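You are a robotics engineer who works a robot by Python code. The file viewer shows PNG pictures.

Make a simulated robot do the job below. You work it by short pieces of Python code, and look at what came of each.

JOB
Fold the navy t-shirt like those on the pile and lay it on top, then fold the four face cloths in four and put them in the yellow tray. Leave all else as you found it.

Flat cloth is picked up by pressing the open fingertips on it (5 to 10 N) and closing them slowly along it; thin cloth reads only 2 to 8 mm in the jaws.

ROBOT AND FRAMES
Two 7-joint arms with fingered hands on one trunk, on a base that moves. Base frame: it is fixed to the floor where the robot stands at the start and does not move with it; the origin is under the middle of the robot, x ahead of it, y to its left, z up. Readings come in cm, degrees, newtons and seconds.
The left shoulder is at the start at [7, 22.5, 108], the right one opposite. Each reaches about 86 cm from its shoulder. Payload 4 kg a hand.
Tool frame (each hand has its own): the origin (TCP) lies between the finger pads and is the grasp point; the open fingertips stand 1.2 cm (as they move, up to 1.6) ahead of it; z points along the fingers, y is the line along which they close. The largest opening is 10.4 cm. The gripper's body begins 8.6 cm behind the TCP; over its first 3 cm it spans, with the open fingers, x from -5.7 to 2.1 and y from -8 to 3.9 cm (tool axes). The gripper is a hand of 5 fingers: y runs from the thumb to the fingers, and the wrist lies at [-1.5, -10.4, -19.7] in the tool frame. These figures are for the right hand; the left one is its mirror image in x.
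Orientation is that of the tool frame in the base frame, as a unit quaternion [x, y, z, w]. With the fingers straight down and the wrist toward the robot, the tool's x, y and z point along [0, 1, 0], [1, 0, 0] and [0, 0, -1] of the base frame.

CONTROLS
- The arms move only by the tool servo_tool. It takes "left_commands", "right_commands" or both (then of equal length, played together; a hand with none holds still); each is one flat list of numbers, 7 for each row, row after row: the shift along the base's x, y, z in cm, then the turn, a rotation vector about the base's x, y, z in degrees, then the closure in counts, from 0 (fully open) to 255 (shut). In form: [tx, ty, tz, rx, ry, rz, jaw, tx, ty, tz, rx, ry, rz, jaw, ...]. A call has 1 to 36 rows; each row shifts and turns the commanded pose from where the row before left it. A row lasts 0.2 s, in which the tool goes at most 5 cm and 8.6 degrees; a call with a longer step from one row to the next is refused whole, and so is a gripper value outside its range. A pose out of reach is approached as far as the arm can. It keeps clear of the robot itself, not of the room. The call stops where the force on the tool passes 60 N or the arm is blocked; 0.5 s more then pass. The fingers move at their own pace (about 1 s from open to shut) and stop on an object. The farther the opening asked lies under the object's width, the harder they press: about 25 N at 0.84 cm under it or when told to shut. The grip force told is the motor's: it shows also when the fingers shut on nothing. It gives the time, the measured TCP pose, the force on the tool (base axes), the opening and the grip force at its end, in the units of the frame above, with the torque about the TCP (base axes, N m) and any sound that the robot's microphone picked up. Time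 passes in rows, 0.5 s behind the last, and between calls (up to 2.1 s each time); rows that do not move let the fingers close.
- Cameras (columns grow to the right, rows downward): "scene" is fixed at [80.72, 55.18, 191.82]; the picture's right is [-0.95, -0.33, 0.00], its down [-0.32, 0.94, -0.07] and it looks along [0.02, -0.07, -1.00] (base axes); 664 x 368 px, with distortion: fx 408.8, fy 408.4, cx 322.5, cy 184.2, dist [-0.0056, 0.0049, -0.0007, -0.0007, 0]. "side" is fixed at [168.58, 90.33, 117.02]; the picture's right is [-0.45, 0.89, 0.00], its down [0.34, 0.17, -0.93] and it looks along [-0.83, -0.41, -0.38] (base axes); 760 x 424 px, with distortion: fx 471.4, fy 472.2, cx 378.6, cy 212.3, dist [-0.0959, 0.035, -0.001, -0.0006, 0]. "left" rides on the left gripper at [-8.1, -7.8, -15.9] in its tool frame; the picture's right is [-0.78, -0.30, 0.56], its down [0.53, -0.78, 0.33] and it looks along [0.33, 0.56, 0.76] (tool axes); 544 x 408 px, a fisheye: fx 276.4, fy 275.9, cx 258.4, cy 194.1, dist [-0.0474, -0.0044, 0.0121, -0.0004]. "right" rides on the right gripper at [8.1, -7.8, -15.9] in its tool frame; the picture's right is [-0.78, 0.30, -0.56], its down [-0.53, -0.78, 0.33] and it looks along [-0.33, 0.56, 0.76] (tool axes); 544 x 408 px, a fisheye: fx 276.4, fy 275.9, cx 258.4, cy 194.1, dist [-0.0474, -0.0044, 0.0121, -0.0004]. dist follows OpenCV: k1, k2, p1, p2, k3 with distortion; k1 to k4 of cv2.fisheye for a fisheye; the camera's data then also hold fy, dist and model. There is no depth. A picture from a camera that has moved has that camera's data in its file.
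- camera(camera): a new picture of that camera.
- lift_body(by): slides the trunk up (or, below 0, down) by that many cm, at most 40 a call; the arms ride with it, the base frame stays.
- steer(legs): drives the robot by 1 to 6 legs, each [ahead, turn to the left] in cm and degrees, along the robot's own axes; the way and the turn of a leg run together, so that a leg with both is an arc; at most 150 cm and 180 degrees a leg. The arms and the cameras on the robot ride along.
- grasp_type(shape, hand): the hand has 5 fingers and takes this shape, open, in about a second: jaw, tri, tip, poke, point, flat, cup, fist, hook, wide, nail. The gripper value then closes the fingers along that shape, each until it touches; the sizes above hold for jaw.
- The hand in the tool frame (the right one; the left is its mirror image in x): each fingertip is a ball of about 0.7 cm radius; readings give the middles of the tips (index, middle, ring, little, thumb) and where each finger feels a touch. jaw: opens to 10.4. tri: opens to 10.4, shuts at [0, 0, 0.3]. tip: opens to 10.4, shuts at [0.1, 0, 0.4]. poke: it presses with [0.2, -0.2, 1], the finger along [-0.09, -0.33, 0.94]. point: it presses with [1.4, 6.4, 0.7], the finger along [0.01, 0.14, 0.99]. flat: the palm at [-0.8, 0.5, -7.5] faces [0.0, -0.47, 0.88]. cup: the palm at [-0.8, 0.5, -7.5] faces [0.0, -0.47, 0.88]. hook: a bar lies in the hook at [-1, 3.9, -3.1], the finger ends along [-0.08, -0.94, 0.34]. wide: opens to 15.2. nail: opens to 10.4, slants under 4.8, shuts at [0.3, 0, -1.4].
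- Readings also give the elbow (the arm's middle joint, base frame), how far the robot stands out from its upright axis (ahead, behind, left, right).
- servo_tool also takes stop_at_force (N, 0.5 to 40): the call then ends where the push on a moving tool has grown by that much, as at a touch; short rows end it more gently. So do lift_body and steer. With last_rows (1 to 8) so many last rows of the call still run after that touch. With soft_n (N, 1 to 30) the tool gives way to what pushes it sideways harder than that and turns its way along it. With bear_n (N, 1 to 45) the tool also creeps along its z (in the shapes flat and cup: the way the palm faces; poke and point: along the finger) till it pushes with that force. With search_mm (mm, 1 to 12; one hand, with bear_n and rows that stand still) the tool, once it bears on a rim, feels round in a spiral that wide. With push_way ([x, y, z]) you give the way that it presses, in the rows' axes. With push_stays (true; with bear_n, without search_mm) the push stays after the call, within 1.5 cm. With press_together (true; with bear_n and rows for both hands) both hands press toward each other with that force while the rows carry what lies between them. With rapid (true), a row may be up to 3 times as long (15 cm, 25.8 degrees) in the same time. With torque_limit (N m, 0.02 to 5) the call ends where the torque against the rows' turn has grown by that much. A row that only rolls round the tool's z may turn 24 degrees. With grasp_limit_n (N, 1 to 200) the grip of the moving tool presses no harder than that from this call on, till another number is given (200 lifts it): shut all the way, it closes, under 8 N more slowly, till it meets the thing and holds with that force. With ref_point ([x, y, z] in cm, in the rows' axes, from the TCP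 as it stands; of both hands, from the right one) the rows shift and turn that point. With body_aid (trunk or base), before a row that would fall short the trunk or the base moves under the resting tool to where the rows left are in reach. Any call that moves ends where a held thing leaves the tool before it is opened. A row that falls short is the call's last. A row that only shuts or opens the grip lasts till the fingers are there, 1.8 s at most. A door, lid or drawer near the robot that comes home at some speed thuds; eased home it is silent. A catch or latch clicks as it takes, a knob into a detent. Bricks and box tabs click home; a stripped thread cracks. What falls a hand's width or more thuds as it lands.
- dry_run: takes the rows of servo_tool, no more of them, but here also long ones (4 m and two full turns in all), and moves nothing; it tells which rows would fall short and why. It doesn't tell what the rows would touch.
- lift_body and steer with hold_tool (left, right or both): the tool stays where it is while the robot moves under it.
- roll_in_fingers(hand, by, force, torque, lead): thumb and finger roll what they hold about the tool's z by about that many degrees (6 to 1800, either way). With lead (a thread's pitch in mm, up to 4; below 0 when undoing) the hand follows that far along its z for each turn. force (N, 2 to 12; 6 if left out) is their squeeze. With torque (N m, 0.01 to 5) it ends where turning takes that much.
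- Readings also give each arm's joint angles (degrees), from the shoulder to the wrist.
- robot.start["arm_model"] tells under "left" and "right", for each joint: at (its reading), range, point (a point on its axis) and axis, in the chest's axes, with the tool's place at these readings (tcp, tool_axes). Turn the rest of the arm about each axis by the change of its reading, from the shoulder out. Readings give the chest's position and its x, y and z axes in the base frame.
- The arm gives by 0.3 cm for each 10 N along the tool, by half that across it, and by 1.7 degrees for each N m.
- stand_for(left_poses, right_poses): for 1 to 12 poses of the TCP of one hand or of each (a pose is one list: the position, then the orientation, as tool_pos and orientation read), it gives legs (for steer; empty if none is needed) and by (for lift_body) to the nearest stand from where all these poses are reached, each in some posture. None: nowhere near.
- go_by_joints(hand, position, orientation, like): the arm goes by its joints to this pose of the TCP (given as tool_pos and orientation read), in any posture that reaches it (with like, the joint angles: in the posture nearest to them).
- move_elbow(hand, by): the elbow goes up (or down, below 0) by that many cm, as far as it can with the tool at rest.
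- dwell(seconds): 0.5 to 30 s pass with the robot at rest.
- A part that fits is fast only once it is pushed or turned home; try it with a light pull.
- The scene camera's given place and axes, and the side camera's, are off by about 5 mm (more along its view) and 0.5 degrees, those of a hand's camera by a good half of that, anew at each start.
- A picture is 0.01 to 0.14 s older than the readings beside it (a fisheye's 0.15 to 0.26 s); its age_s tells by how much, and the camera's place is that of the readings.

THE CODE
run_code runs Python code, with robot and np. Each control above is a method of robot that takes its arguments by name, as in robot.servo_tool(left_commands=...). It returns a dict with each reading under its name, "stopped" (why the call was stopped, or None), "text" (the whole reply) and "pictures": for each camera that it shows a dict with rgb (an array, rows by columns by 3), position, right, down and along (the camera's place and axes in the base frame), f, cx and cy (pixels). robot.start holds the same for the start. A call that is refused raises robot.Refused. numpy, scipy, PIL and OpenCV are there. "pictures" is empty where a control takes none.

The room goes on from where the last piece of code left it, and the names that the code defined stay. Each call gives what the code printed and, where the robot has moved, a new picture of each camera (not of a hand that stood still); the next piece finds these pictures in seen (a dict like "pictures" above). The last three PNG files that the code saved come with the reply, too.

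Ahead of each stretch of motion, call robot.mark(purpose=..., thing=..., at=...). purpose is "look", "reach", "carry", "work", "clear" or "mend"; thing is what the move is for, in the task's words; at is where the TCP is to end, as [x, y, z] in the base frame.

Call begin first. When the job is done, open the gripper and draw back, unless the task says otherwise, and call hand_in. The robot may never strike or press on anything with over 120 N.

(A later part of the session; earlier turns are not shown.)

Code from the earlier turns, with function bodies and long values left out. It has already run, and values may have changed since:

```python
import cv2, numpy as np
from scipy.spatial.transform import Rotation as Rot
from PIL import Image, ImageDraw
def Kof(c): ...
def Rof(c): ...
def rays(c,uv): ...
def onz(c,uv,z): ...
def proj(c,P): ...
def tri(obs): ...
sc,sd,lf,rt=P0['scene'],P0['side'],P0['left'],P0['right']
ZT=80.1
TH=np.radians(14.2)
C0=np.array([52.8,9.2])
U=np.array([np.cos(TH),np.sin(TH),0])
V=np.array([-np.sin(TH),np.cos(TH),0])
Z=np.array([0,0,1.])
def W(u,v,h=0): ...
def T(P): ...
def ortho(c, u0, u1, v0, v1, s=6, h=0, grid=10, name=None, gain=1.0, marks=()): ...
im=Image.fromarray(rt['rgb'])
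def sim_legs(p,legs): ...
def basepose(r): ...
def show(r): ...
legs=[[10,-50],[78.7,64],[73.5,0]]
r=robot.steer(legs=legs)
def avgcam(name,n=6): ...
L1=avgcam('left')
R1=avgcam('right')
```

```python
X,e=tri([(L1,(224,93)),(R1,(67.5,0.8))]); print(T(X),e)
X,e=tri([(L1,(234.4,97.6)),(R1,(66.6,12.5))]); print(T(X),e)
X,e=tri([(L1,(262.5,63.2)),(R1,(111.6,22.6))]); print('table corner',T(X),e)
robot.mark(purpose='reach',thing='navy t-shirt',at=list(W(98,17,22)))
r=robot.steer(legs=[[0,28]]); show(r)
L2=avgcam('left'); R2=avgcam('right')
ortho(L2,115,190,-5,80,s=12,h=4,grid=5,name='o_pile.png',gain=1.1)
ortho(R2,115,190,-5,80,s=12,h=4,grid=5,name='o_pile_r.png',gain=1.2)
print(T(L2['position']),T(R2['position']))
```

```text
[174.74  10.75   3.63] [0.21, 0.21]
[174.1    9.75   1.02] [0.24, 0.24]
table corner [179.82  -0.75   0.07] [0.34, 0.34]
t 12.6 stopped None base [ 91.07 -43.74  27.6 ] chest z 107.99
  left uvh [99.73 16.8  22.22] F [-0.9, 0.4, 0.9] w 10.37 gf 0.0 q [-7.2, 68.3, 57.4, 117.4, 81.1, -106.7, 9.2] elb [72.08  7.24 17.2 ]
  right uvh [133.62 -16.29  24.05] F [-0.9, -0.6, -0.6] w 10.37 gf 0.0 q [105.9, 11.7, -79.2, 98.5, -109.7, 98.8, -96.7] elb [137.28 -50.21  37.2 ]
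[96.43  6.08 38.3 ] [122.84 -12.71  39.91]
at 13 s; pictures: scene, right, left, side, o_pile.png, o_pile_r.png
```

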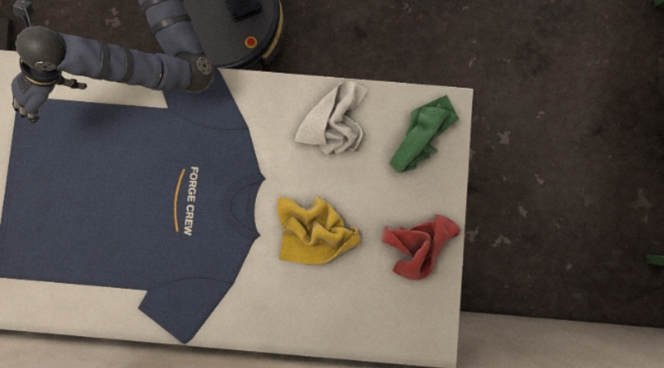

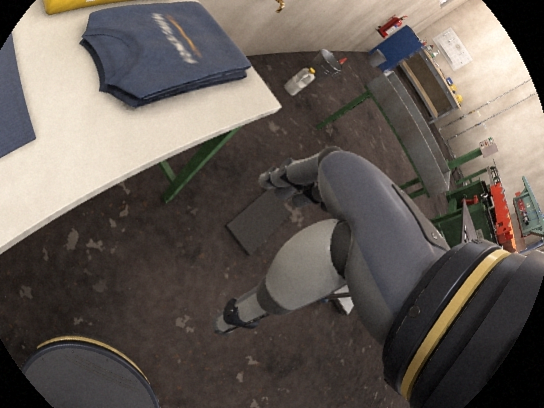

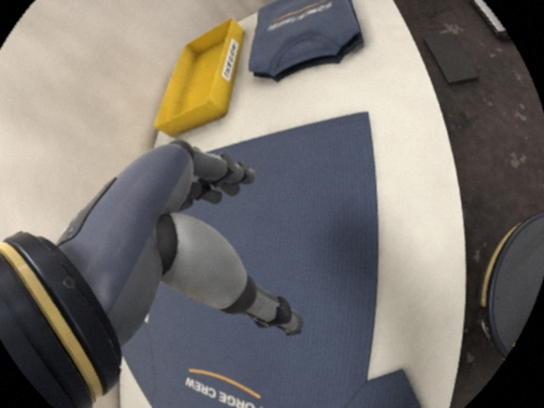

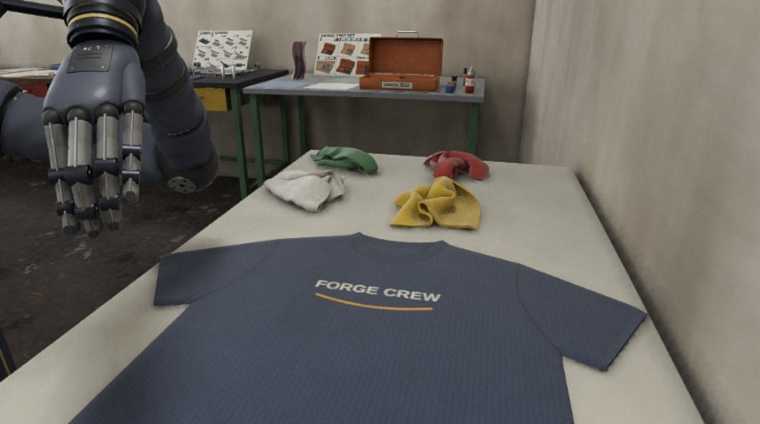

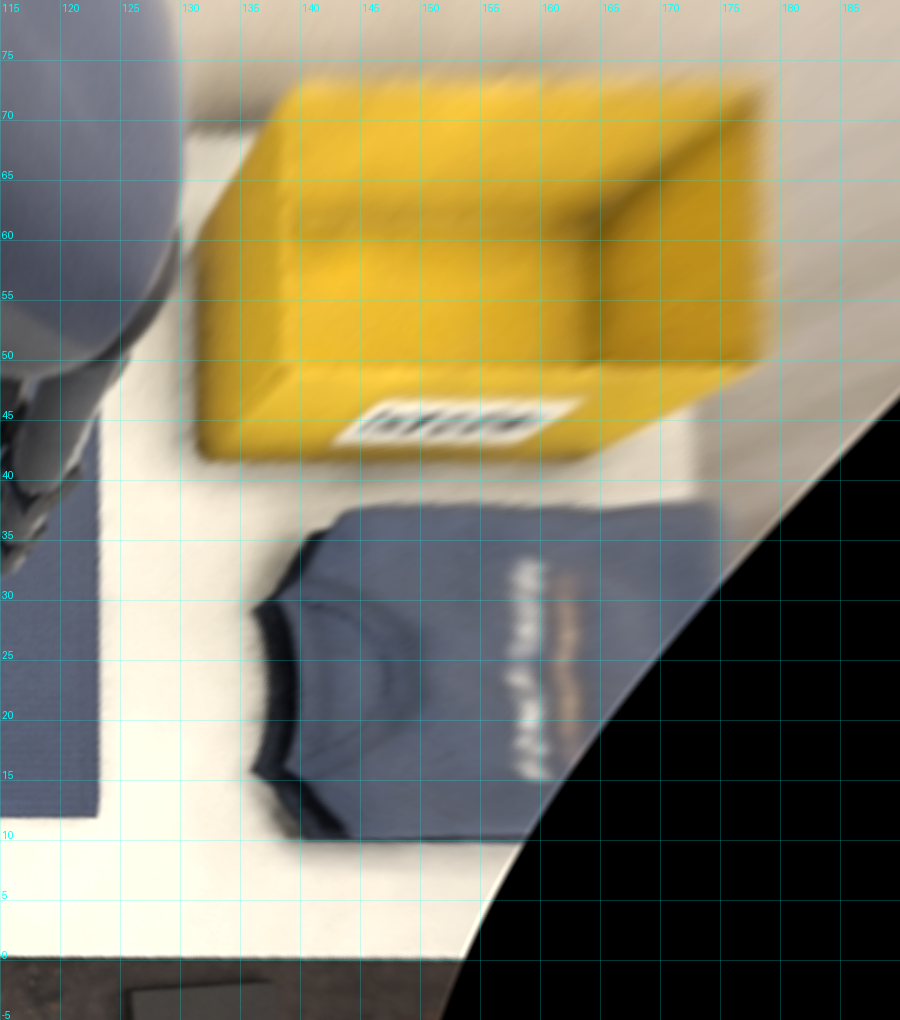

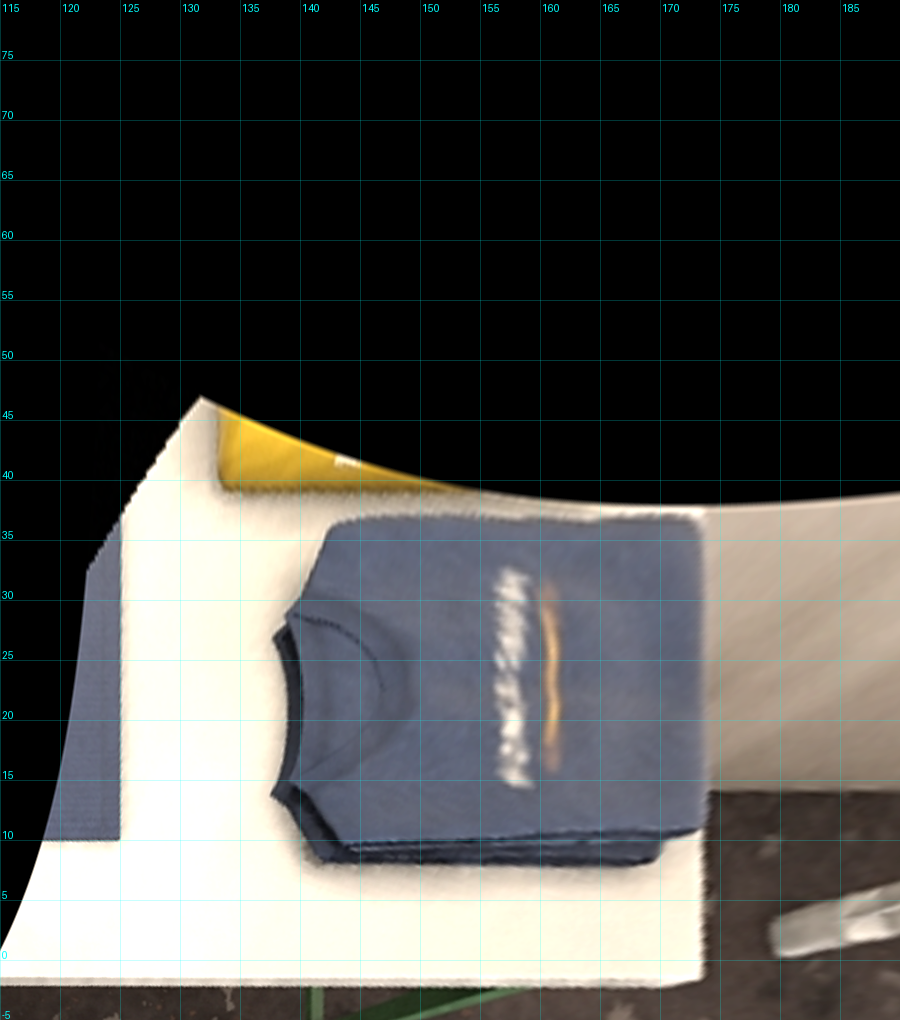

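```python
def crop(c,box,s,name,gain=1.0,step=10):
    im=Image.fromarray(np.clip(c['rgb']*gain,0,255).astype(np.uint8)).crop(box).resize(((box[2]-box[0])*s,(box[3]-box[1])*s),Image.BICUBIC)
    D=ImageDraw.Draw(im,'RGBA')
    if step:
        for x in range(-(-box[0]//step)*step,box[2],step):
            X=(x-box[0]+.5)*s; D.line([(X,0),(X,8)],fill=(0,255,255,255)); D.text((X+2,8),str(x),fill=(0,255,255,255))
        for y in range(-(-box[1]//step)*step,box[3],step):
            Y=(y-box[1]+.5)*s; D.line([(0,Y),(8,Y)],fill=(0,255,255,255)); D.text((9,Y-5),str(y),fill=(0,255,255,255))
    if name: im.save(name)
    return im
crop(R2,(60,0,270,120),6,'crop_right.png',1.5)
crop(L2,(145,0,385,150),6,'crop_left.png',1.1)
```

```text
at 13 s; pictures: crop_right.png, crop_left.png
```

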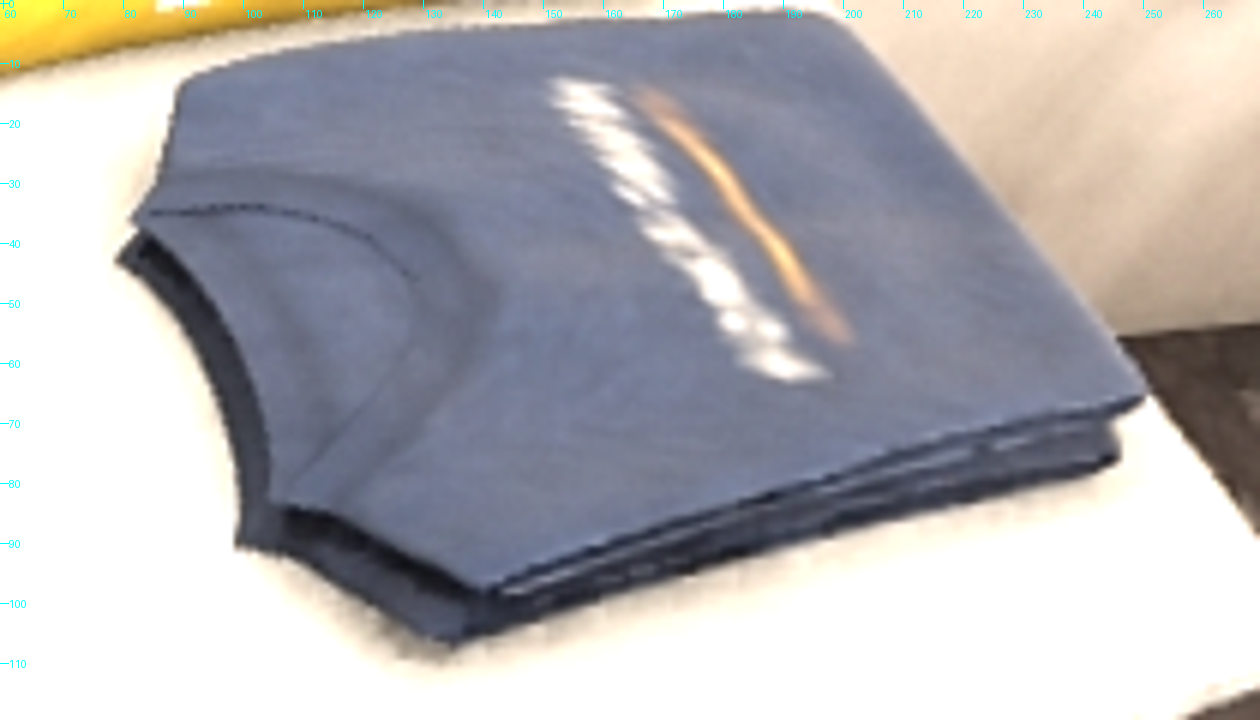

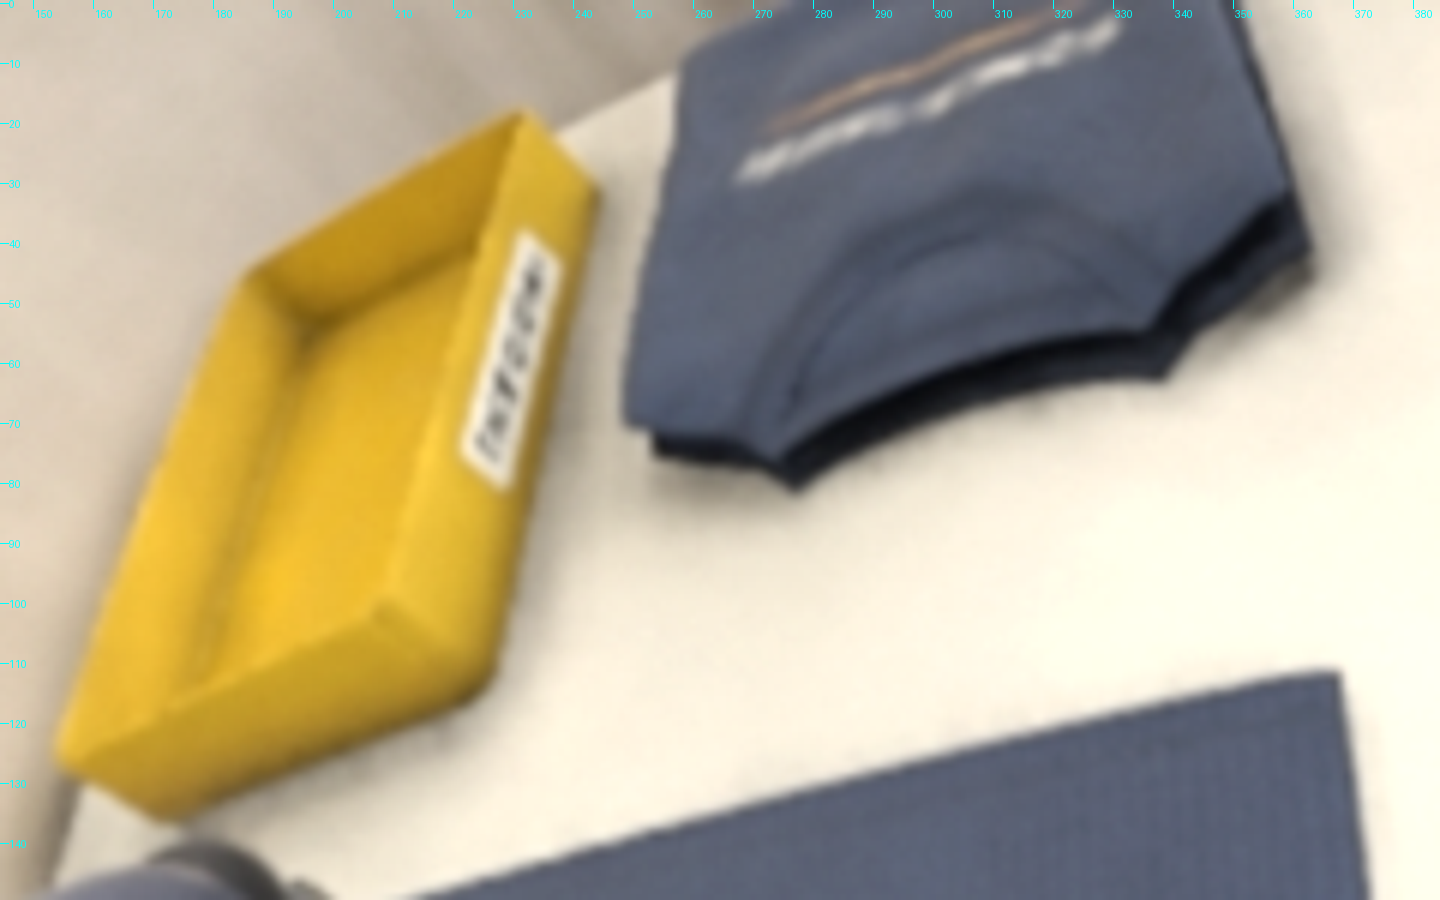

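```python
for n,ob in [('neck near top',[(R2,(104.5,83)),(L2,(336,54))]),('neck far top',[(R2,(81,36)),(L2,(274.5,76))]),('sh near top',[(R2,(140,97.5)),(L2,(359.5,31))]),('sh far top',[(R2,(89,14)),(L2,(248.5,70))]),('neck near bot',[(R2,(98.5,90.5)),(L2,(338.5,62.5))]),('fold near',[(R2,(250.5,65.5)),(L1,(224,93))]),('fold far',[(R2,(197,2)),(L2,(258,9))])]:
    X,e=tri(ob); print(n,T(X),e)
print('tray bottom',T(onz(L2,[(226,115),(171,137),(244.5,31)],ZT)))
for h in [7,8,9,10]:
    print(h,T(onz(L2,[(208,100.5),(153.5,125.5),(232,17.5),(185,45)],ZT+h)).round(1).tolist())
print('hem corner',T(onz(L2,[(367.7,111)],ZT+.3)),T(onz(R2,[(35.5,137)],ZT+.3)),T(onz(L1,[(311.5,303),(138,363)],ZT+.3)))
AM=robot.start['arm_model']
def fk(side,q):
    m=AM[side]; R=np.eye(3); t=np.zeros(3); pts=[];axs=[]
    for i in range(7):
        a=np.array(m['axis'][i]); a=a/np.linalg.norm(a); p=np.array(m['point'][i])
        pts.append(R@p+t); axs.append(R@a)
        Ri=Rot.from_rotvec(a*np.radians(q[i]-m['at'][i])).as_matrix()
        t=t+R@(p-Ri@p); R=R@Ri
    return R@np.array(m['tcp'])+t, R@np.array(m['tool_axes']).T, np.array(pts), np.array(axs)
for s in ['left','right']:
    p,R,pts,axs=fk(s,AM[s]['at']); print(s,np.linalg.norm(np.diff(pts,axis=0),axis=1),np.linalg.norm(pts[3]-pts[1]),np.linalg.norm(pts[5]-pts[3]),(pts[5]-p)@R,axs[6]@R)
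```

```text
neck near top [139.75  16.04   2.97] [0.27, 0.27]
neck far top [139.4   30.55   2.71] [0.2, 0.2]
sh near top [143.89   9.9    4.03] [0.27, 0.27]
sh far top [142.61  36.44   4.24] [0.59, 0.59]
neck near bot [138.88  16.21   1.24] [0.35, 0.35]
fold near [170.83   9.79   6.01] [0.25, 0.25]
fold far [174.01  37.88   3.69] [0.56, 0.56]
tray bottom [[135.68  45.86   0.  ]
 [135.72  67.29   0.  ]
 [171.6   45.92   0.  ]]
7 [[135.2, 45.3, 7.0], [135.8, 67.1, 7.0], [171.1, 45.6, 7.0], [171.3, 66.9, 7.0]]
8 [[133.9, 44.1, 8.0], [134.6, 65.1, 8.0], [168.7, 44.3, 8.0], [168.9, 65.0, 8.0]]
9 [[132.7, 42.8, 9.0], [133.3, 63.2, 9.0], [166.3, 43.1, 9.0], [166.5, 63.0, 9.0]]
10 [[131.5, 41.6, 10.0], [132.0, 61.2, 10.0], [163.9, 41.8, 10.0], [164.1, 61.1, 10.0]]
hem corner [[126.02  12.48   0.3 ]] [[125.23  12.53   0.3 ]] [[125.44  12.28   0.3 ]
 [125.69  61.23   0.3 ]]
left [ 7.    9.89 23.19 10.12 21.09  5.5 ] 33.05741822949881 31.069077874954704 [  1.5  -10.45 -19.73] [-0.  -0.6 -0.8]
right [ 7.    9.91 23.19 10.12 21.08  5.5 ] 33.069826125941454 31.068699683121594 [ -1.5  -10.45 -19.73] [0.  0.6 0.8]
at 13 s; pictures: none, as the robot has not moved
```

```python
ZM={}
for s in ['left','right']:
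    p,R,pts,axs=fk(s,np.zeros(7))
    ZM[s]=dict(p=p,R=R,S=pts[1],E=pts[3],Wr=pts[5],ax=axs,rng=np.array(AM[s]['range']),w=(pts[5]-p)@R)
    print(s,pts[[1,3,5]].round(1).tolist(),axs.round(2).tolist())
def rv(a,q): return Rot.from_rotvec(np.asarray(a)*q).as_matrix()
def ang_about(a,x,y):
    x=x-a*(a@x); y=y-a*(a@y); return np.arctan2(a@np.cross(x,y),x@y)
def dec3(R,a1,a2,a3):
    # R = e(a1 q1) e(a2 q2) e(a3 q3)
    t=R@a3; A=a1@(a3-a2*(a2@a3)); B=a1@np.cross(a2,a3); Cc=a1@t-(a1@a2)*(a2@a3)
    n=np.hypot(A,B); out=[]
    for sg in (1,-1):
        q2=np.arctan2(B,A)+sg*np.arccos(np.clip(Cc/n,-1,1)); q2=(q2+np.pi)%(2*np.pi)-np.pi
        q1=ang_about(a1,rv(a2,q2)@a3,t); M=rv(a2,-q2)@rv(a1,-q1)@R
        q3=ang_about(a3,a2,M@a2); out.append(np.degrees([q1,q2,q3]))
    return out
def ik_all(s,p,R,n=48):
    m=ZM[s]; ax=m['ax']; w=p+R@m['w']; d=w-m['S']; D=np.linalg.norm(d)
    l1=np.linalg.norm(m['E']-m['S']); l2=np.linalg.norm(m['Wr']-m['E'])
    if D>=l1+l2 or D<5: return []
    q4=np.pi-np.arccos((l1*l1+l2*l2-D*D)/(2*l1*l2))
    w0=m['E']+rv(ax[3],q4)@(m['Wr']-m['E'])-m['S']
    R0=Rot.align_vectors([d],[w0])[0].as_matrix(); out=[]
    for ps in np.linspace(0,2*np.pi,n,endpoint=False):
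        Rs=rv(d/D,ps)@R0; Rw=(Rs@rv(ax[3],q4)).T@R@m['R'].T
        for a in dec3(Rs,*ax[:3]):
            if np.any(a<m['rng'][:3,0]) or np.any(a>m['rng'][:3,1]): continue
            for b in dec3(Rw,*ax[4:]):
                q=np.r_[a,np.degrees(q4),b]; mg=np.min(np.minimum(q-m['rng'][:,0],m['rng'][:,1]-q))
                if mg>0: out.append((mg,q,m['S']+Rs@(m['E']-m['S'])))
    return out
RT=np.stack([U,V,Z],1)   # table axes in base frame
def Rt(yaw,pitch=0,roll=0):
    # tool orientation in TABLE axes: y (thumb->fingers) along yaw; pitch>0 tips the fingers toward +y, roll>0 toward tool +x
    y=np.array([np.cos(np.radians(yaw)),np.sin(np.radians(yaw)),0]); z=np.array([0,0,-1.]); x=np.cross(y,z)
    return np.stack([x,y,z],1)@rv([1,0,0],-np.radians(pitch))@rv([0,1,0],np.radians(roll))
def reach(s,stand,cz,p,R,minelb=10,full=False):
    Rb=rv([0,0,1],np.radians(stand[2])); o=np.array([stand[0],stand[1],cz-ZT])
    sol=ik_all(s,Rb.T@(np.asarray(p,float)-o),Rb.T@R)
    sg=1 if s=='left' else -1
    sol=[x for x in sol if x[2][2]+cz-ZT>minelb and (sg*x[2][1]>20 or x[2][0]>24)]
    if full: return sol
    if not sol: return -1
    return round(max(x[0] for x in sol))
for sv in [-34,-30,-26,-22,-18]:
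  for cz in [108,116]:
    st=(91,sv,90)
    print(sv,cz,'near',[reach('right',st,cz,(123,v,h),Rt(90,pt)) for v,h,pt in [(23.7,1,0),(52,27,0),(52,27,20),(25,2,30)]],'far',[reach('right',st,cz,(123,v,h),Rt(90,pt)) for v,h,pt in [(50.7,1,0),(22,27,0),(49,2,-25)]])
```

```text
left [[7.0, 22.5, 0.0], [9.0, 22.5, -33.0], [7.0, 22.5, -64.0]] [[0.0, -1.0, -0.0], [1.0, -0.0, 0.0], [-0.0, -0.0, 1.0], [-0.0, -1.0, -0.0], [-0.0, -0.0, 1.0], [-0.0, -1.0, -0.0], [0.0, -0.0, 1.0]]
right [[7.0, -22.5, -0.0], [9.0, -22.5, -33.0], [7.0, -22.5, -64.0]] [[0.0, -1.0, -0.0], [-1.0, 0.0, -0.0], [0.0, 0.0, -1.0], [-0.0, -1.0, -0.0], [0.0, 0.0, -1.0], [0.0, -1.0, -0.0], [0.0, 0.0, -1.0]]
-34 108 near [47, -1, -1, 36] far [-1, 38, -1]
-34 116 near [52, -1, 11, 44] far [-1, 43, -1]
-30 108 near [38, -1, 33, 28] far [-1, 34, -1]
-30 116 near [43, -1, 40, 37] far [-1, 36, -1]
-26 108 near [30, -1, 51, 21] far [36, 33, -1]
-26 116 near [35, 24, 57, 30] far [27, 28, -1]
-22 108 near [22, 36, 59, 15] far [53, 29, 7]
-22 116 near [28, 46, 65, 25] far [47, 21, -1]
-18 108 near [15, 45, 56, 9] far [60, 22, 39]
-18 116 near [21, 49, 61, 20] far [61, 14, 34]
at 13 s; pictures: none, as the robot has not moved
```

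```python
def ik_all(s,p,R,n=48):
    m=ZM[s]; ax=m['ax']; w=p+R@m['w']; d=w-m['S']; D=np.linalg.norm(d)
    e1=m['E']-m['S']; e2=m['Wr']-m['E']; l1=np.linalg.norm(e1); l2=np.linalg.norm(e2)
    if D>=l1+l2 or D<5: return []
    q4=np.pi-np.arccos((l1*l1+l2*l2-D*D)/(2*l1*l2))-ang_about(ax[3],e1,e2)
    w0=m['E']+rv(ax[3],q4)@e2-m['S']
    R0=Rot.align_vectors([d],[w0])[0].as_matrix(); out=[]
    for ps in np.linspace(0,2*np.pi,n,endpoint=False):
        Rs=rv(d/D,ps)@R0; Rw=(Rs@rv(ax[3],q4)).T@R@m['R'].T
        for a in dec3(Rs,*ax[:3]):
            if np.any(a<m['rng'][:3,0]) or np.any(a>m['rng'][:3,1]): continue
            for b in dec3(Rw,*ax[4:]):
                q=np.r_[a,np.degrees(q4),b]; mg=np.min(np.minimum(q-m['rng'][:,0],m['rng'][:,1]-q))
                if mg>0: out.append((mg,q,m['S']+Rs@e1))
    return out
def basepose(r):
    t=T(r['chest position']); a=r['chest axes'][0]
    return np.array([t[0],t[1],np.degrees(np.arctan2(a[1],a[0])-TH)])
for sv in [-26,-23,-20]:
  for cz in [108,114,120]:
    st=(91,sv,90)
    print(sv,cz,'near',[reach('right',st,cz,(123,v,h),Rt(90,pt)) for v,h,pt in [(23.7,1,0),(52,27,0),(52,27,20),(25,2,30)]],'far',[reach('right',st,cz,(123,v,h),Rt(90,pt)) for v,h,pt in [(50.7,1,0),(22,27,0),(49,2,-25)]])
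bp=basepose(r); print(bp)
legs=[[0,88.5-bp[2]],[-22-bp[1],0]]; print(legs,sim_legs(bp,legs))
robot.mark(purpose='reach',thing='navy t-shirt',at=list(W(87,29,24)))
r=robot.steer(legs=legs); show(r)
```

```text
-26 108 near [23, -1, 59, 14] far [43, 28, -1]
-26 114 near [26, 28, 63, 21] far [37, 23, -1]
-26 120 near [32, 35, 65, 29] far [24, 19, -1]
-23 108 near [17, 38, 58, 9] far [57, 23, -1]
-23 114 near [21, 47, 62, 16] far [52, 17, -1]
-23 120 near [26, 51, 67, 25] far [44, 13, -1]
-20 108 near [11, 45, 56, 5] far [60, 18, 35]
-20 114 near [15, 48, 60, 12] far [64, 12, 30]
-20 120 near [21, 52, 58, 21] far [57, 8, 17]
[ 90.69 -43.58  27.31]
[[0, np.float64(61.18636595308483)], [np.float64(21.5786683194115), 0]] [ 91.26 -22.01  88.5 ]
t 16.8 stopped None base [ 91.04 -22.18  89.06] chest z 107.99
  left uvh [42.15 14.37 22.16] F [-0.8, -1.2, 0.0] w 10.37 gf 0.1 q [-7.1, 68.4, 57.3, 117.4, 81.1, -106.7, 9.2] elb [ 37.41 -14.83  17.3 ]
  right uvh [87.32 28.56 23.88] F [0.3, 1.3, 0.0] w 10.37 gf 0.1 q [105.9, 11.7, -79.2, 98.4, -109.6, 98.8, -96.7] elb [118.94  15.5   37.2 ]
at 17 s; pictures: scene, right, left, side
```

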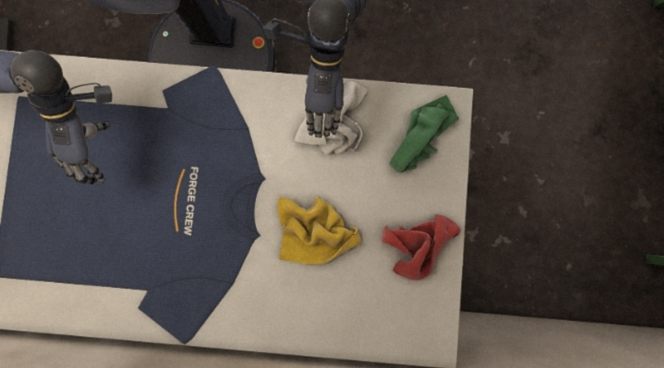

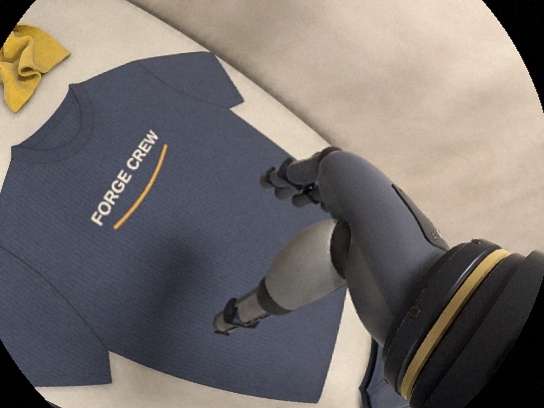

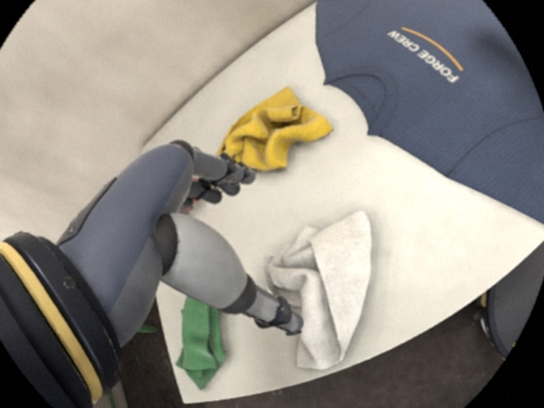

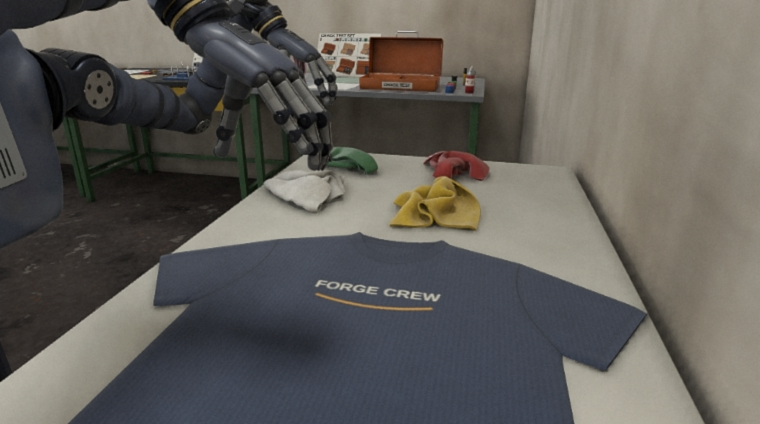

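```python
from scipy.spatial.transform import Slerp
from scipy.interpolate import PchipInterpolator
S={'r':r,'jaw':{'left':0,'right':0}}
def pose(s,r=None):
    r=r or S['r']
    return T(r[s+'_tool_pos']), RT.T@Rot.from_quat(r[s+'_orientation']).as_matrix()
def J(w): return float(np.clip(255*(1-w/10.4),0,255))
def build(L=None,R=None,step=4.0,rstep=7.0,n=None,ease=True,smooth=True,start=None):
    """L,R: lists of (pos|None, R|None, jaw|None) waypoints in table coords (equal length). Returns dict of rows."""
    way={k:v for k,v in (('left',L),('right',R)) if v is not None}
    full={}
    for s,wp in way.items():
        p,Rm=pose(s) if not start else start[s][:2]; j=S['jaw'][s] if not start else start[s][2]; lst=[(p,Rm,j)]
        for w in wp:
            w=list(w)+[None]*(3-len(w))
            p=np.array(w[0],float) if w[0] is not None else p; Rm=w[1] if w[1] is not None else Rm; j=w[2] if w[2] is not None else j
            lst.append((p,Rm,j))
        full[s]=lst
    m=len(next(iter(full.values())))
    dur=np.array([max(max(np.linalg.norm(f[i+1][0]-f[i][0])/step, np.degrees(Rot.from_matrix(f[i+1][1]@f[i][1].T).magnitude())/rstep,0.3) for f in full.values()) for i in range(m-1)])
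    tt=np.r_[0,np.cumsum(dur)]; N=n or int(np.ceil(tt[-1]+(1.5 if ease else 0)))
    while True:
        x=np.linspace(0,1,N+1)
        if ease and N>=4:
            w=np.ones(N); w[0]=w[-1]=.4; w[1]=w[-2]=.8; x=np.r_[0,np.cumsum(w)]/w.sum()
        ts=np.clip(x*tt[-1],0,tt[-1]); out={}; ok=True
        for s,f in full.items():
            P=np.array([a[0] for a in f])
            Ps=PchipInterpolator(tt,P)(ts) if (smooth and m>2) else np.stack([np.interp(ts,tt,P[:,k]) for k in range(3)],1)
            Rs=Slerp(tt,Rot.from_matrix([a[1] for a in f]))(ts); js=np.interp(ts,tt,[a[2] for a in f])
            dP=np.diff(Ps,axis=0)@RT.T; dR=(Rs[1:]*Rs[:-1].inv()).as_rotvec(degrees=True)@RT.T
            if np.linalg.norm(dP,axis=1).max()>4.95 or np.linalg.norm(dR,axis=1).max()>8.5: ok=False
            out[s]=np.c_[dP,dR,np.round(js[1:])]
        if ok: return out
        N+=1
def cat(*rs): return {s:np.vstack([x[s] for x in rs]) for s in rs[0]}
def kw(rows,a=0,b=None): return {s+'_commands':[float(x) for x in v[a:b].ravel()] for s,v in rows.items()}
def dry(rows):
    n=len(next(iter(rows.values())))
    if n>36:
        k=int(np.ceil(n/36)); new={}
        for s,v in rows.items():
            o=[]
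            for i in range(0,n,k):
                c=v[i:i+k]; Rr=Rot.identity()
                for x in c: Rr=Rot.from_rotvec(x[3:6],degrees=True)*Rr
                o.append(np.r_[c[:,:3].sum(0),Rr.as_rotvec(degrees=True),c[-1,6]])
            new[s]=np.array(o)
        rows=new
    d=robot.dry_run(**kw(rows)); print('DRY',n,'rows:',d['text']); return d
def run(rows,quiet=False,**k):
    n=len(next(iter(rows.values()))); ch=int(np.ceil(n/36)); sz=int(np.ceil(n/ch))
    for a in range(0,n,sz):
        r=robot.servo_tool(**kw(rows,a,a+sz),**k); S['r']=r
        for s,v in rows.items(): S['jaw'][s]=float(v[a:a+sz][-1,6])
        extra=[l for l in r['text'].split('\n') if not l.startswith(('left_','right_','clock','trunk travel','robot x','stands out','chest '))]
        if extra: print('  >>',extra)
        if r['stopped']: break
    if not quiet: show(r)
    return r
def go(L=None,R=None,step=4.0,rstep=7.0,n=None,ease=True,smooth=True,quiet=False,**k): return run(build(L,R,step,rstep,n,ease,smooth),quiet=quiet,**k)
def mark(p,t,at): robot.mark(purpose=p,thing=t,at=[round(float(x),1) for x in W(*at)])
def tips(s,r=None):
    r=r or S['r']; p,Rm=pose(s,r); return p+np.array(r[s+'_fingertips'])@Rm.T
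ortho(seen['right'],50,130,-5,80,s=10,h=.3,grid=5,name='o_r.png',gain=1.3)
ortho(sc,50,130,-5,80,s=10,h=.3,grid=5,name='o_s.png',gain=1.5)
D0=Rt(90)
rows=build(L=[((58,22,12),D0,J(5)),((61.5,23.7,3),)],R=[((119,24.5,12),D0,J(5)),((123,23.7,3),)])
d=dry(rows); print(d.keys())
```

```text
DRY 13 rows: every row is in reach
left fingertips at the last pose, as now bent (base frame): [[105.8, 52.8, 82.9], [104.2, 52.5, 82.8], [102.5, 52.1, 83.2], [101.1, 51.5, 85.1], [108.1, 41.3, 83.0]]
right fingertips at the last pose, as now bent (base frame): [[164.3, 67.6, 83.0], [165.9, 68.1, 82.9], [167.6, 68.5, 83.3], [169.1, 68.7, 85.2], [167.7, 56.4, 83.0]]
dict_keys(['stopped', 'text', 'every row is in reach', 'left fingertips at the last pose, as now bent (base frame)', 'right fingertips at the last pose, as now bent (base frame)', 'pictures'])
at 17 s; pictures: scene, side, o_r.png, o_s.png
```

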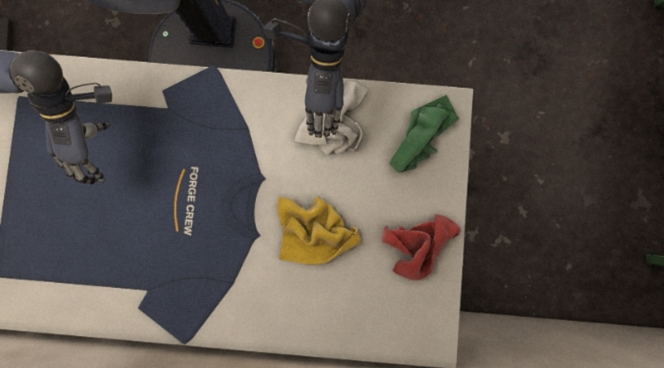

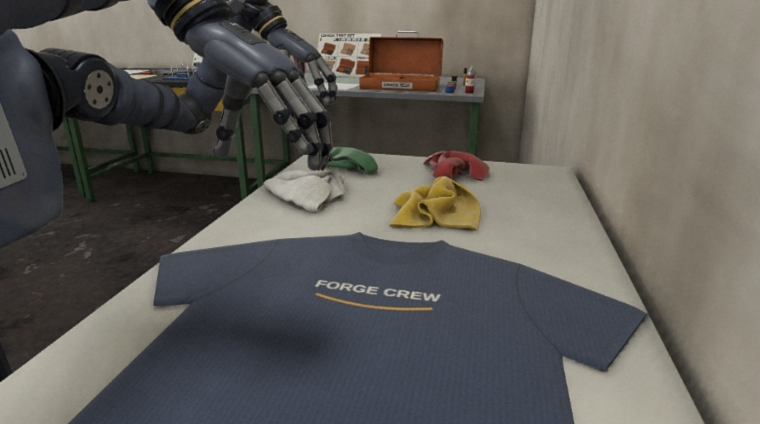

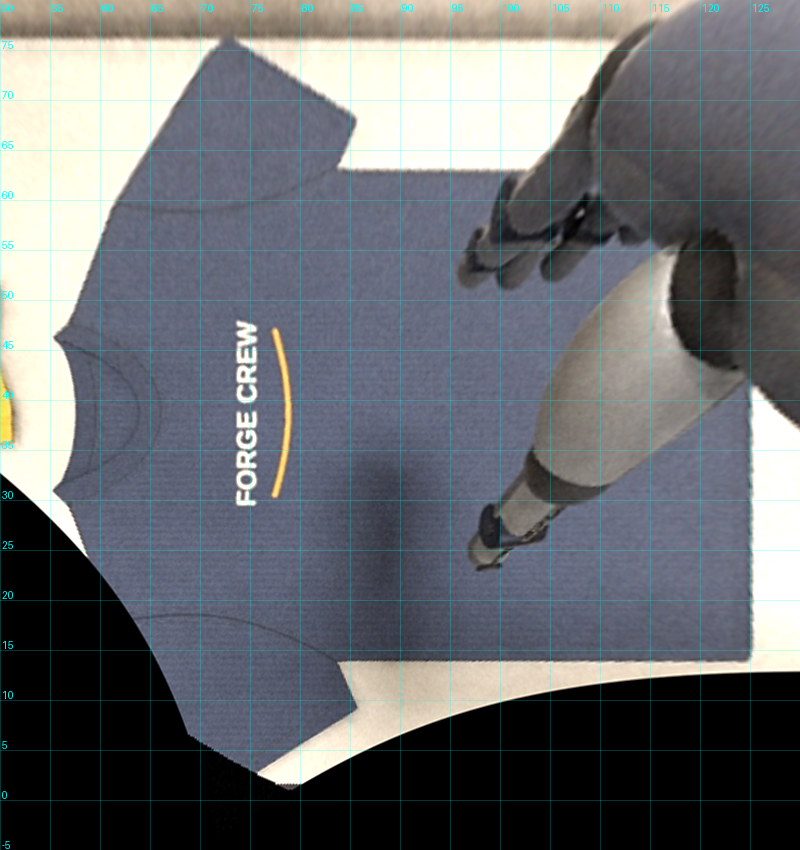

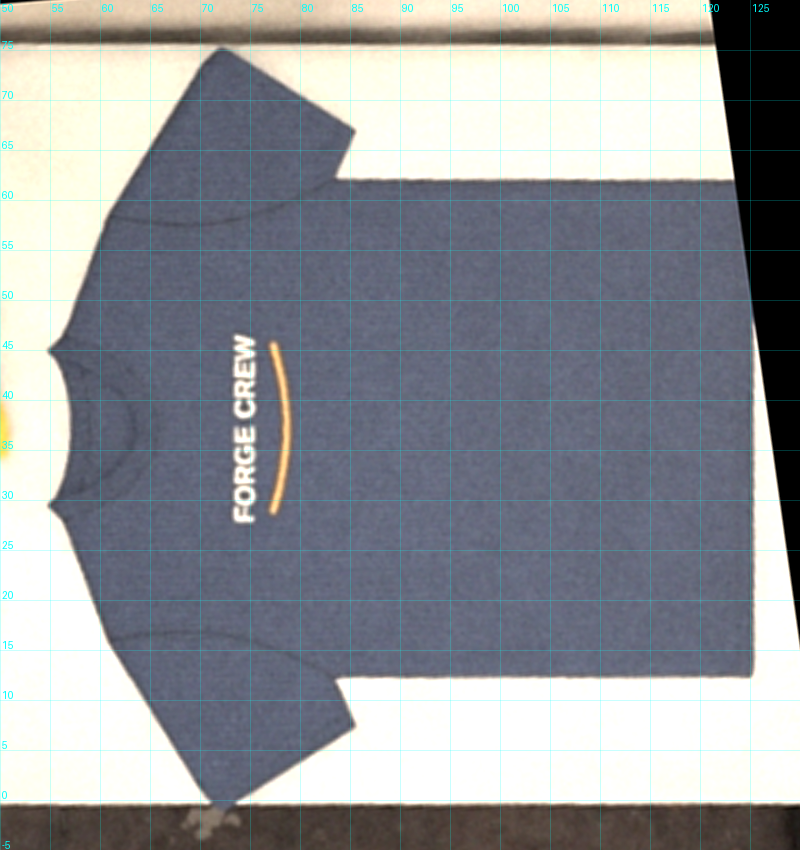

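```python
R3=avgcam('right'); L3=avgcam('left'); SC3=avgcam('scene'); SD3=avgcam('side')
a=ortho(R3,25,130,-5,80,s=10,h=.3,grid=0,gain=1.3); b=ortho(sc,25,130,-5,80,s=10,h=.3,grid=0,gain=1.5); c=ortho(L3,25,130,-5,80,s=10,h=.3,grid=0,gain=1.0)
g=lambda x: cv2.cvtColor(x,cv2.COLOR_RGB2GRAY)
Image.fromarray(np.stack([g(a),g(b),g(c)],-1)).save('cmp.png')
print(T(R3['position']),T(seen['right']['position']))
```

```text
[79.   20.92 39.78] [79.   20.92 39.78]
at 17 s; pictures: cmp.png
```

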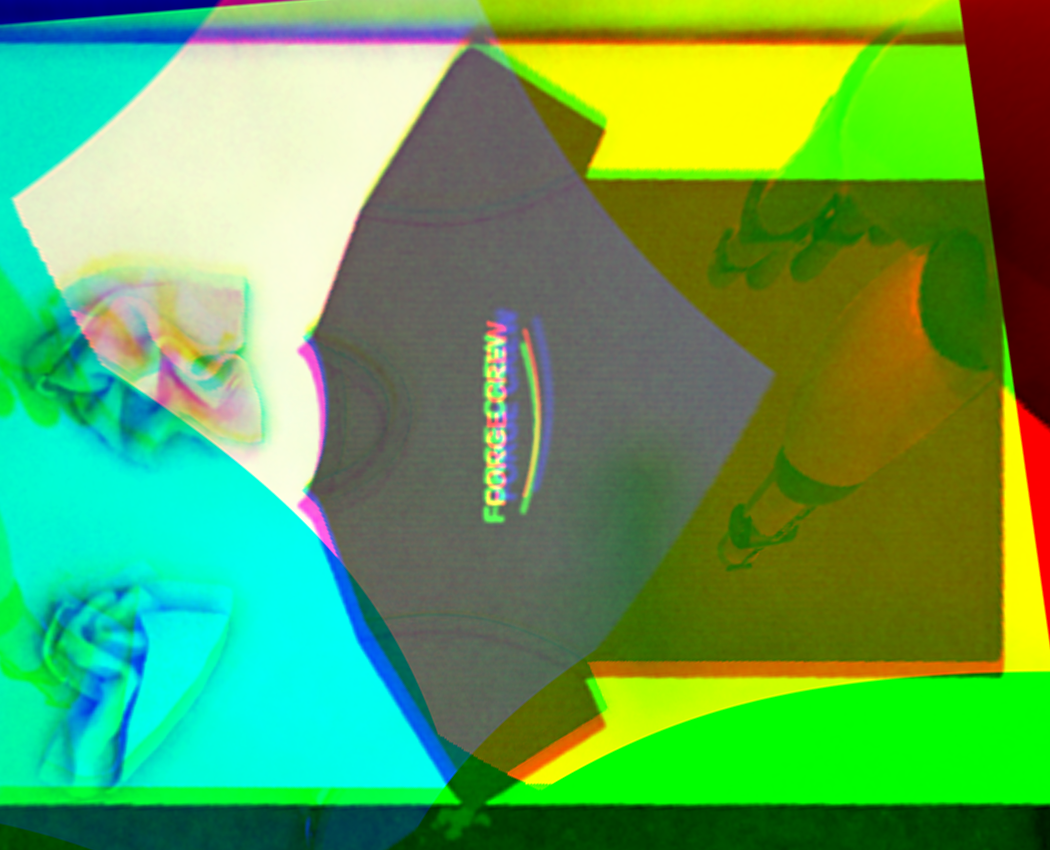

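```python
def TW(p): 
    p=np.asarray(p,float); return np.array([C0[0],C0[1],ZT])+p@RT.T
def overlay(c,pts,half=30,s=8,gain=1.5):
    uv=proj(c,TW(pts)); m=uv.mean(0).round().astype(int); box=(m[0]-half,m[1]-half,m[0]+half,m[1]+half)
    im=crop(c,box,s,None,gain); D=ImageDraw.Draw(im)
    for q,P in zip(uv,TW(pts)):
        x,y=(q[0]-box[0]+.5)*s,(q[1]-box[1]+.5)*s; rad=.7*c['f']/np.linalg.norm(P-c['position'])*s
        D.ellipse([x-rad,y-rad,x+rad,y+rad],outline=(255,0,255))
    return im
def hcat(ims,name):
    Wd=sum(i.width for i in ims); H=max(i.height for i in ims); o=Image.new('RGB',(Wd,H)); x=0
    for i in ims: o.paste(i,(x,0)); x+=i.width
    if name: o.save(name)
    return o
hcat([overlay(SC3,tips('left'),40,8,2),overlay(SC3,tips('right'),40,8,2)],'a.png')
hcat([overlay(SD3,tips('left'),40,8,2),overlay(SD3,tips('right'),80,4,2)],'b.png')
hcat([overlay(L3,tips('left'),110,3,1.5),overlay(R3,tips('right'),110,3,1.5)],'c.png')
```

```text
at 17 s; pictures: a.png, b.png, c.png
```

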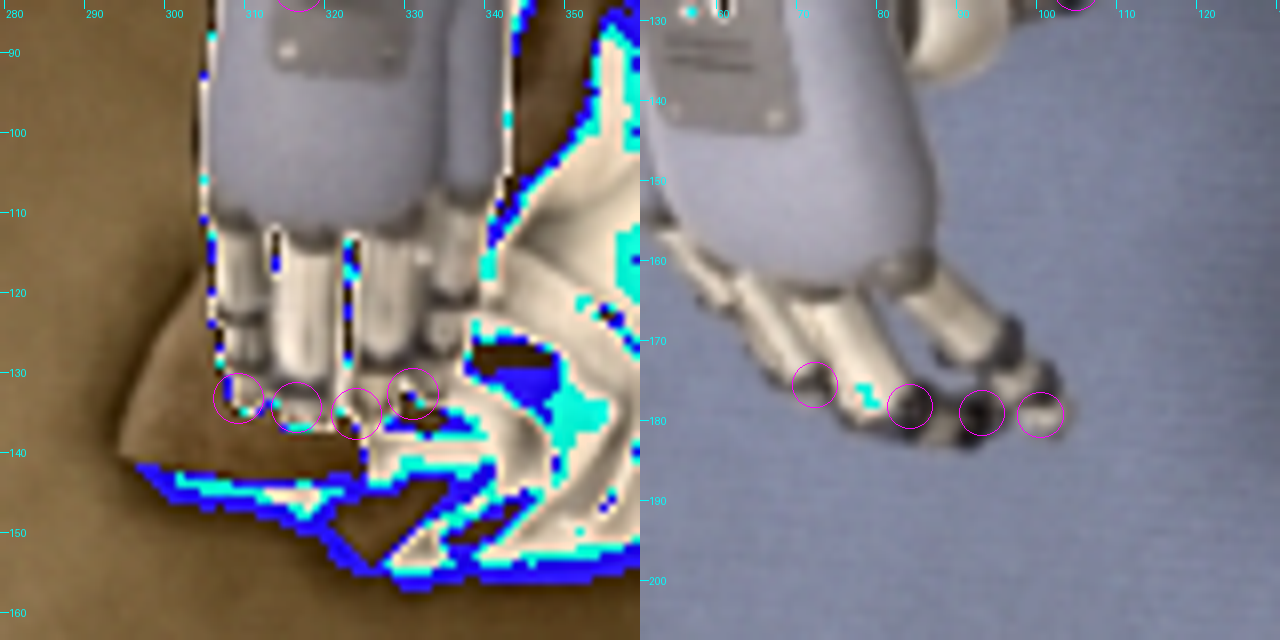

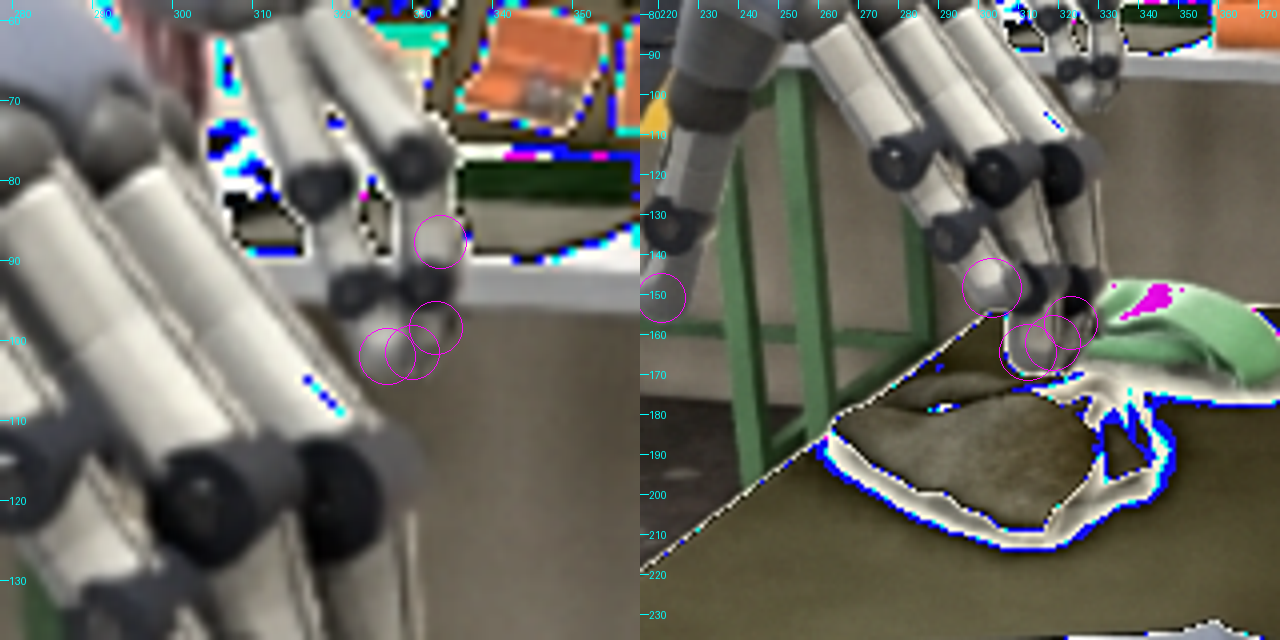

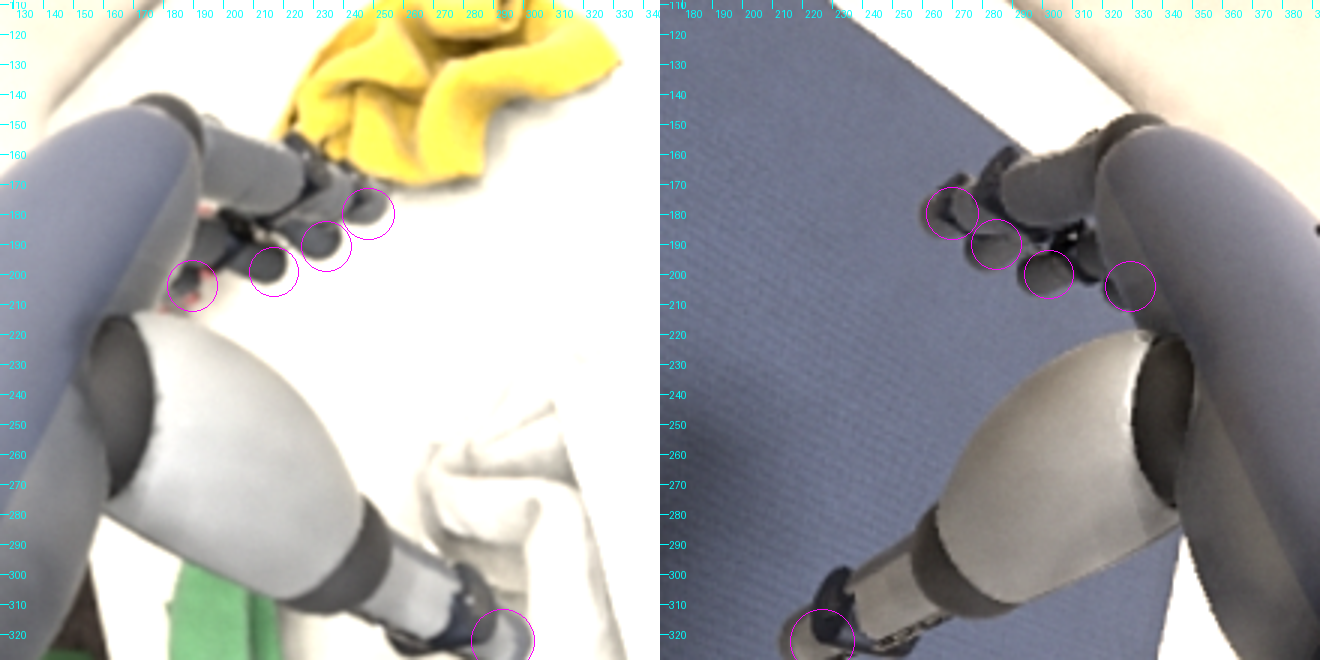

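```python
def crop(c,box,s,name,gain=1.0,step=10):
    im=Image.fromarray(np.clip(c['rgb'].astype(float)*gain,0,255).astype(np.uint8)).crop(box).resize(((box[2]-box[0])*s,(box[3]-box[1])*s),Image.BICUBIC)
    D=ImageDraw.Draw(im,'RGBA')
    if step:
        for x in range(-(-box[0]//step)*step,box[2],step):
            X=(x-box[0]+.5)*s; D.line([(X,0),(X,8)],fill=(0,255,255,255)); D.text((X+2,8),str(x),fill=(0,255,255,255))
        for y in range(-(-box[1]//step)*step,box[3],step):
            Y=(y-box[1]+.5)*s; D.line([(0,Y),(8,Y)],fill=(0,255,255,255)); D.text((9,Y-5),str(y),fill=(0,255,255,255))
    if name: im.save(name)
    return im
mark('reach','navy t-shirt',(61.5,23.9,4))
S['r']=robot.lift_body(by=6)
r=go(L=[((57,22,15),D0,J(5)),((61.5,23.9,4),)],R=[((117,24.7,15),D0,J(5)),((123,23.9,4),)])
print(r['left_fingertips'],r['right_fingertips'])
```

```text
>> ["left joints allow a turn about the tool's z of: [160.0, -100.0]", "right joints allow a turn about the tool's z of: [320.0, -30.0]"]
t 21.4 stopped None base [ 91.06 -22.44  89.06] chest z 113.95
  left uvh [61.64 23.89  4.05] F [-0.2, -0.2, 0.0] w 5.02 gf 0.1 q [-53.8, 114.7, 25.1, 128.6, 35.6, -45.6, 88.3] elb [39.26 -1.79 41.  ]
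  right uvh [123.06  23.83   4.04] F [0.7, 1.3, -0.5] w 4.99 gf 0.1 q [71.3, 78.4, -90.3, 125.8, -137.2, 55.1, -118.1] elb [145.74  -8.19  31.1 ]
[[-0.6, 3.18, 0.39], [1.06, 3.23, 0.5], [2.75, 3.22, 0.02], [4.31, 3.43, -1.17], [0.07, -3.35, 0.32]] [[0.59, 3.21, 0.37], [-1.05, 3.19, 0.45], [-2.73, 3.33, -0.01], [-4.31, 3.54, -1.18], [-0.01, -3.39, 0.28]]
at 21 s; pictures: scene, right, left, side
```

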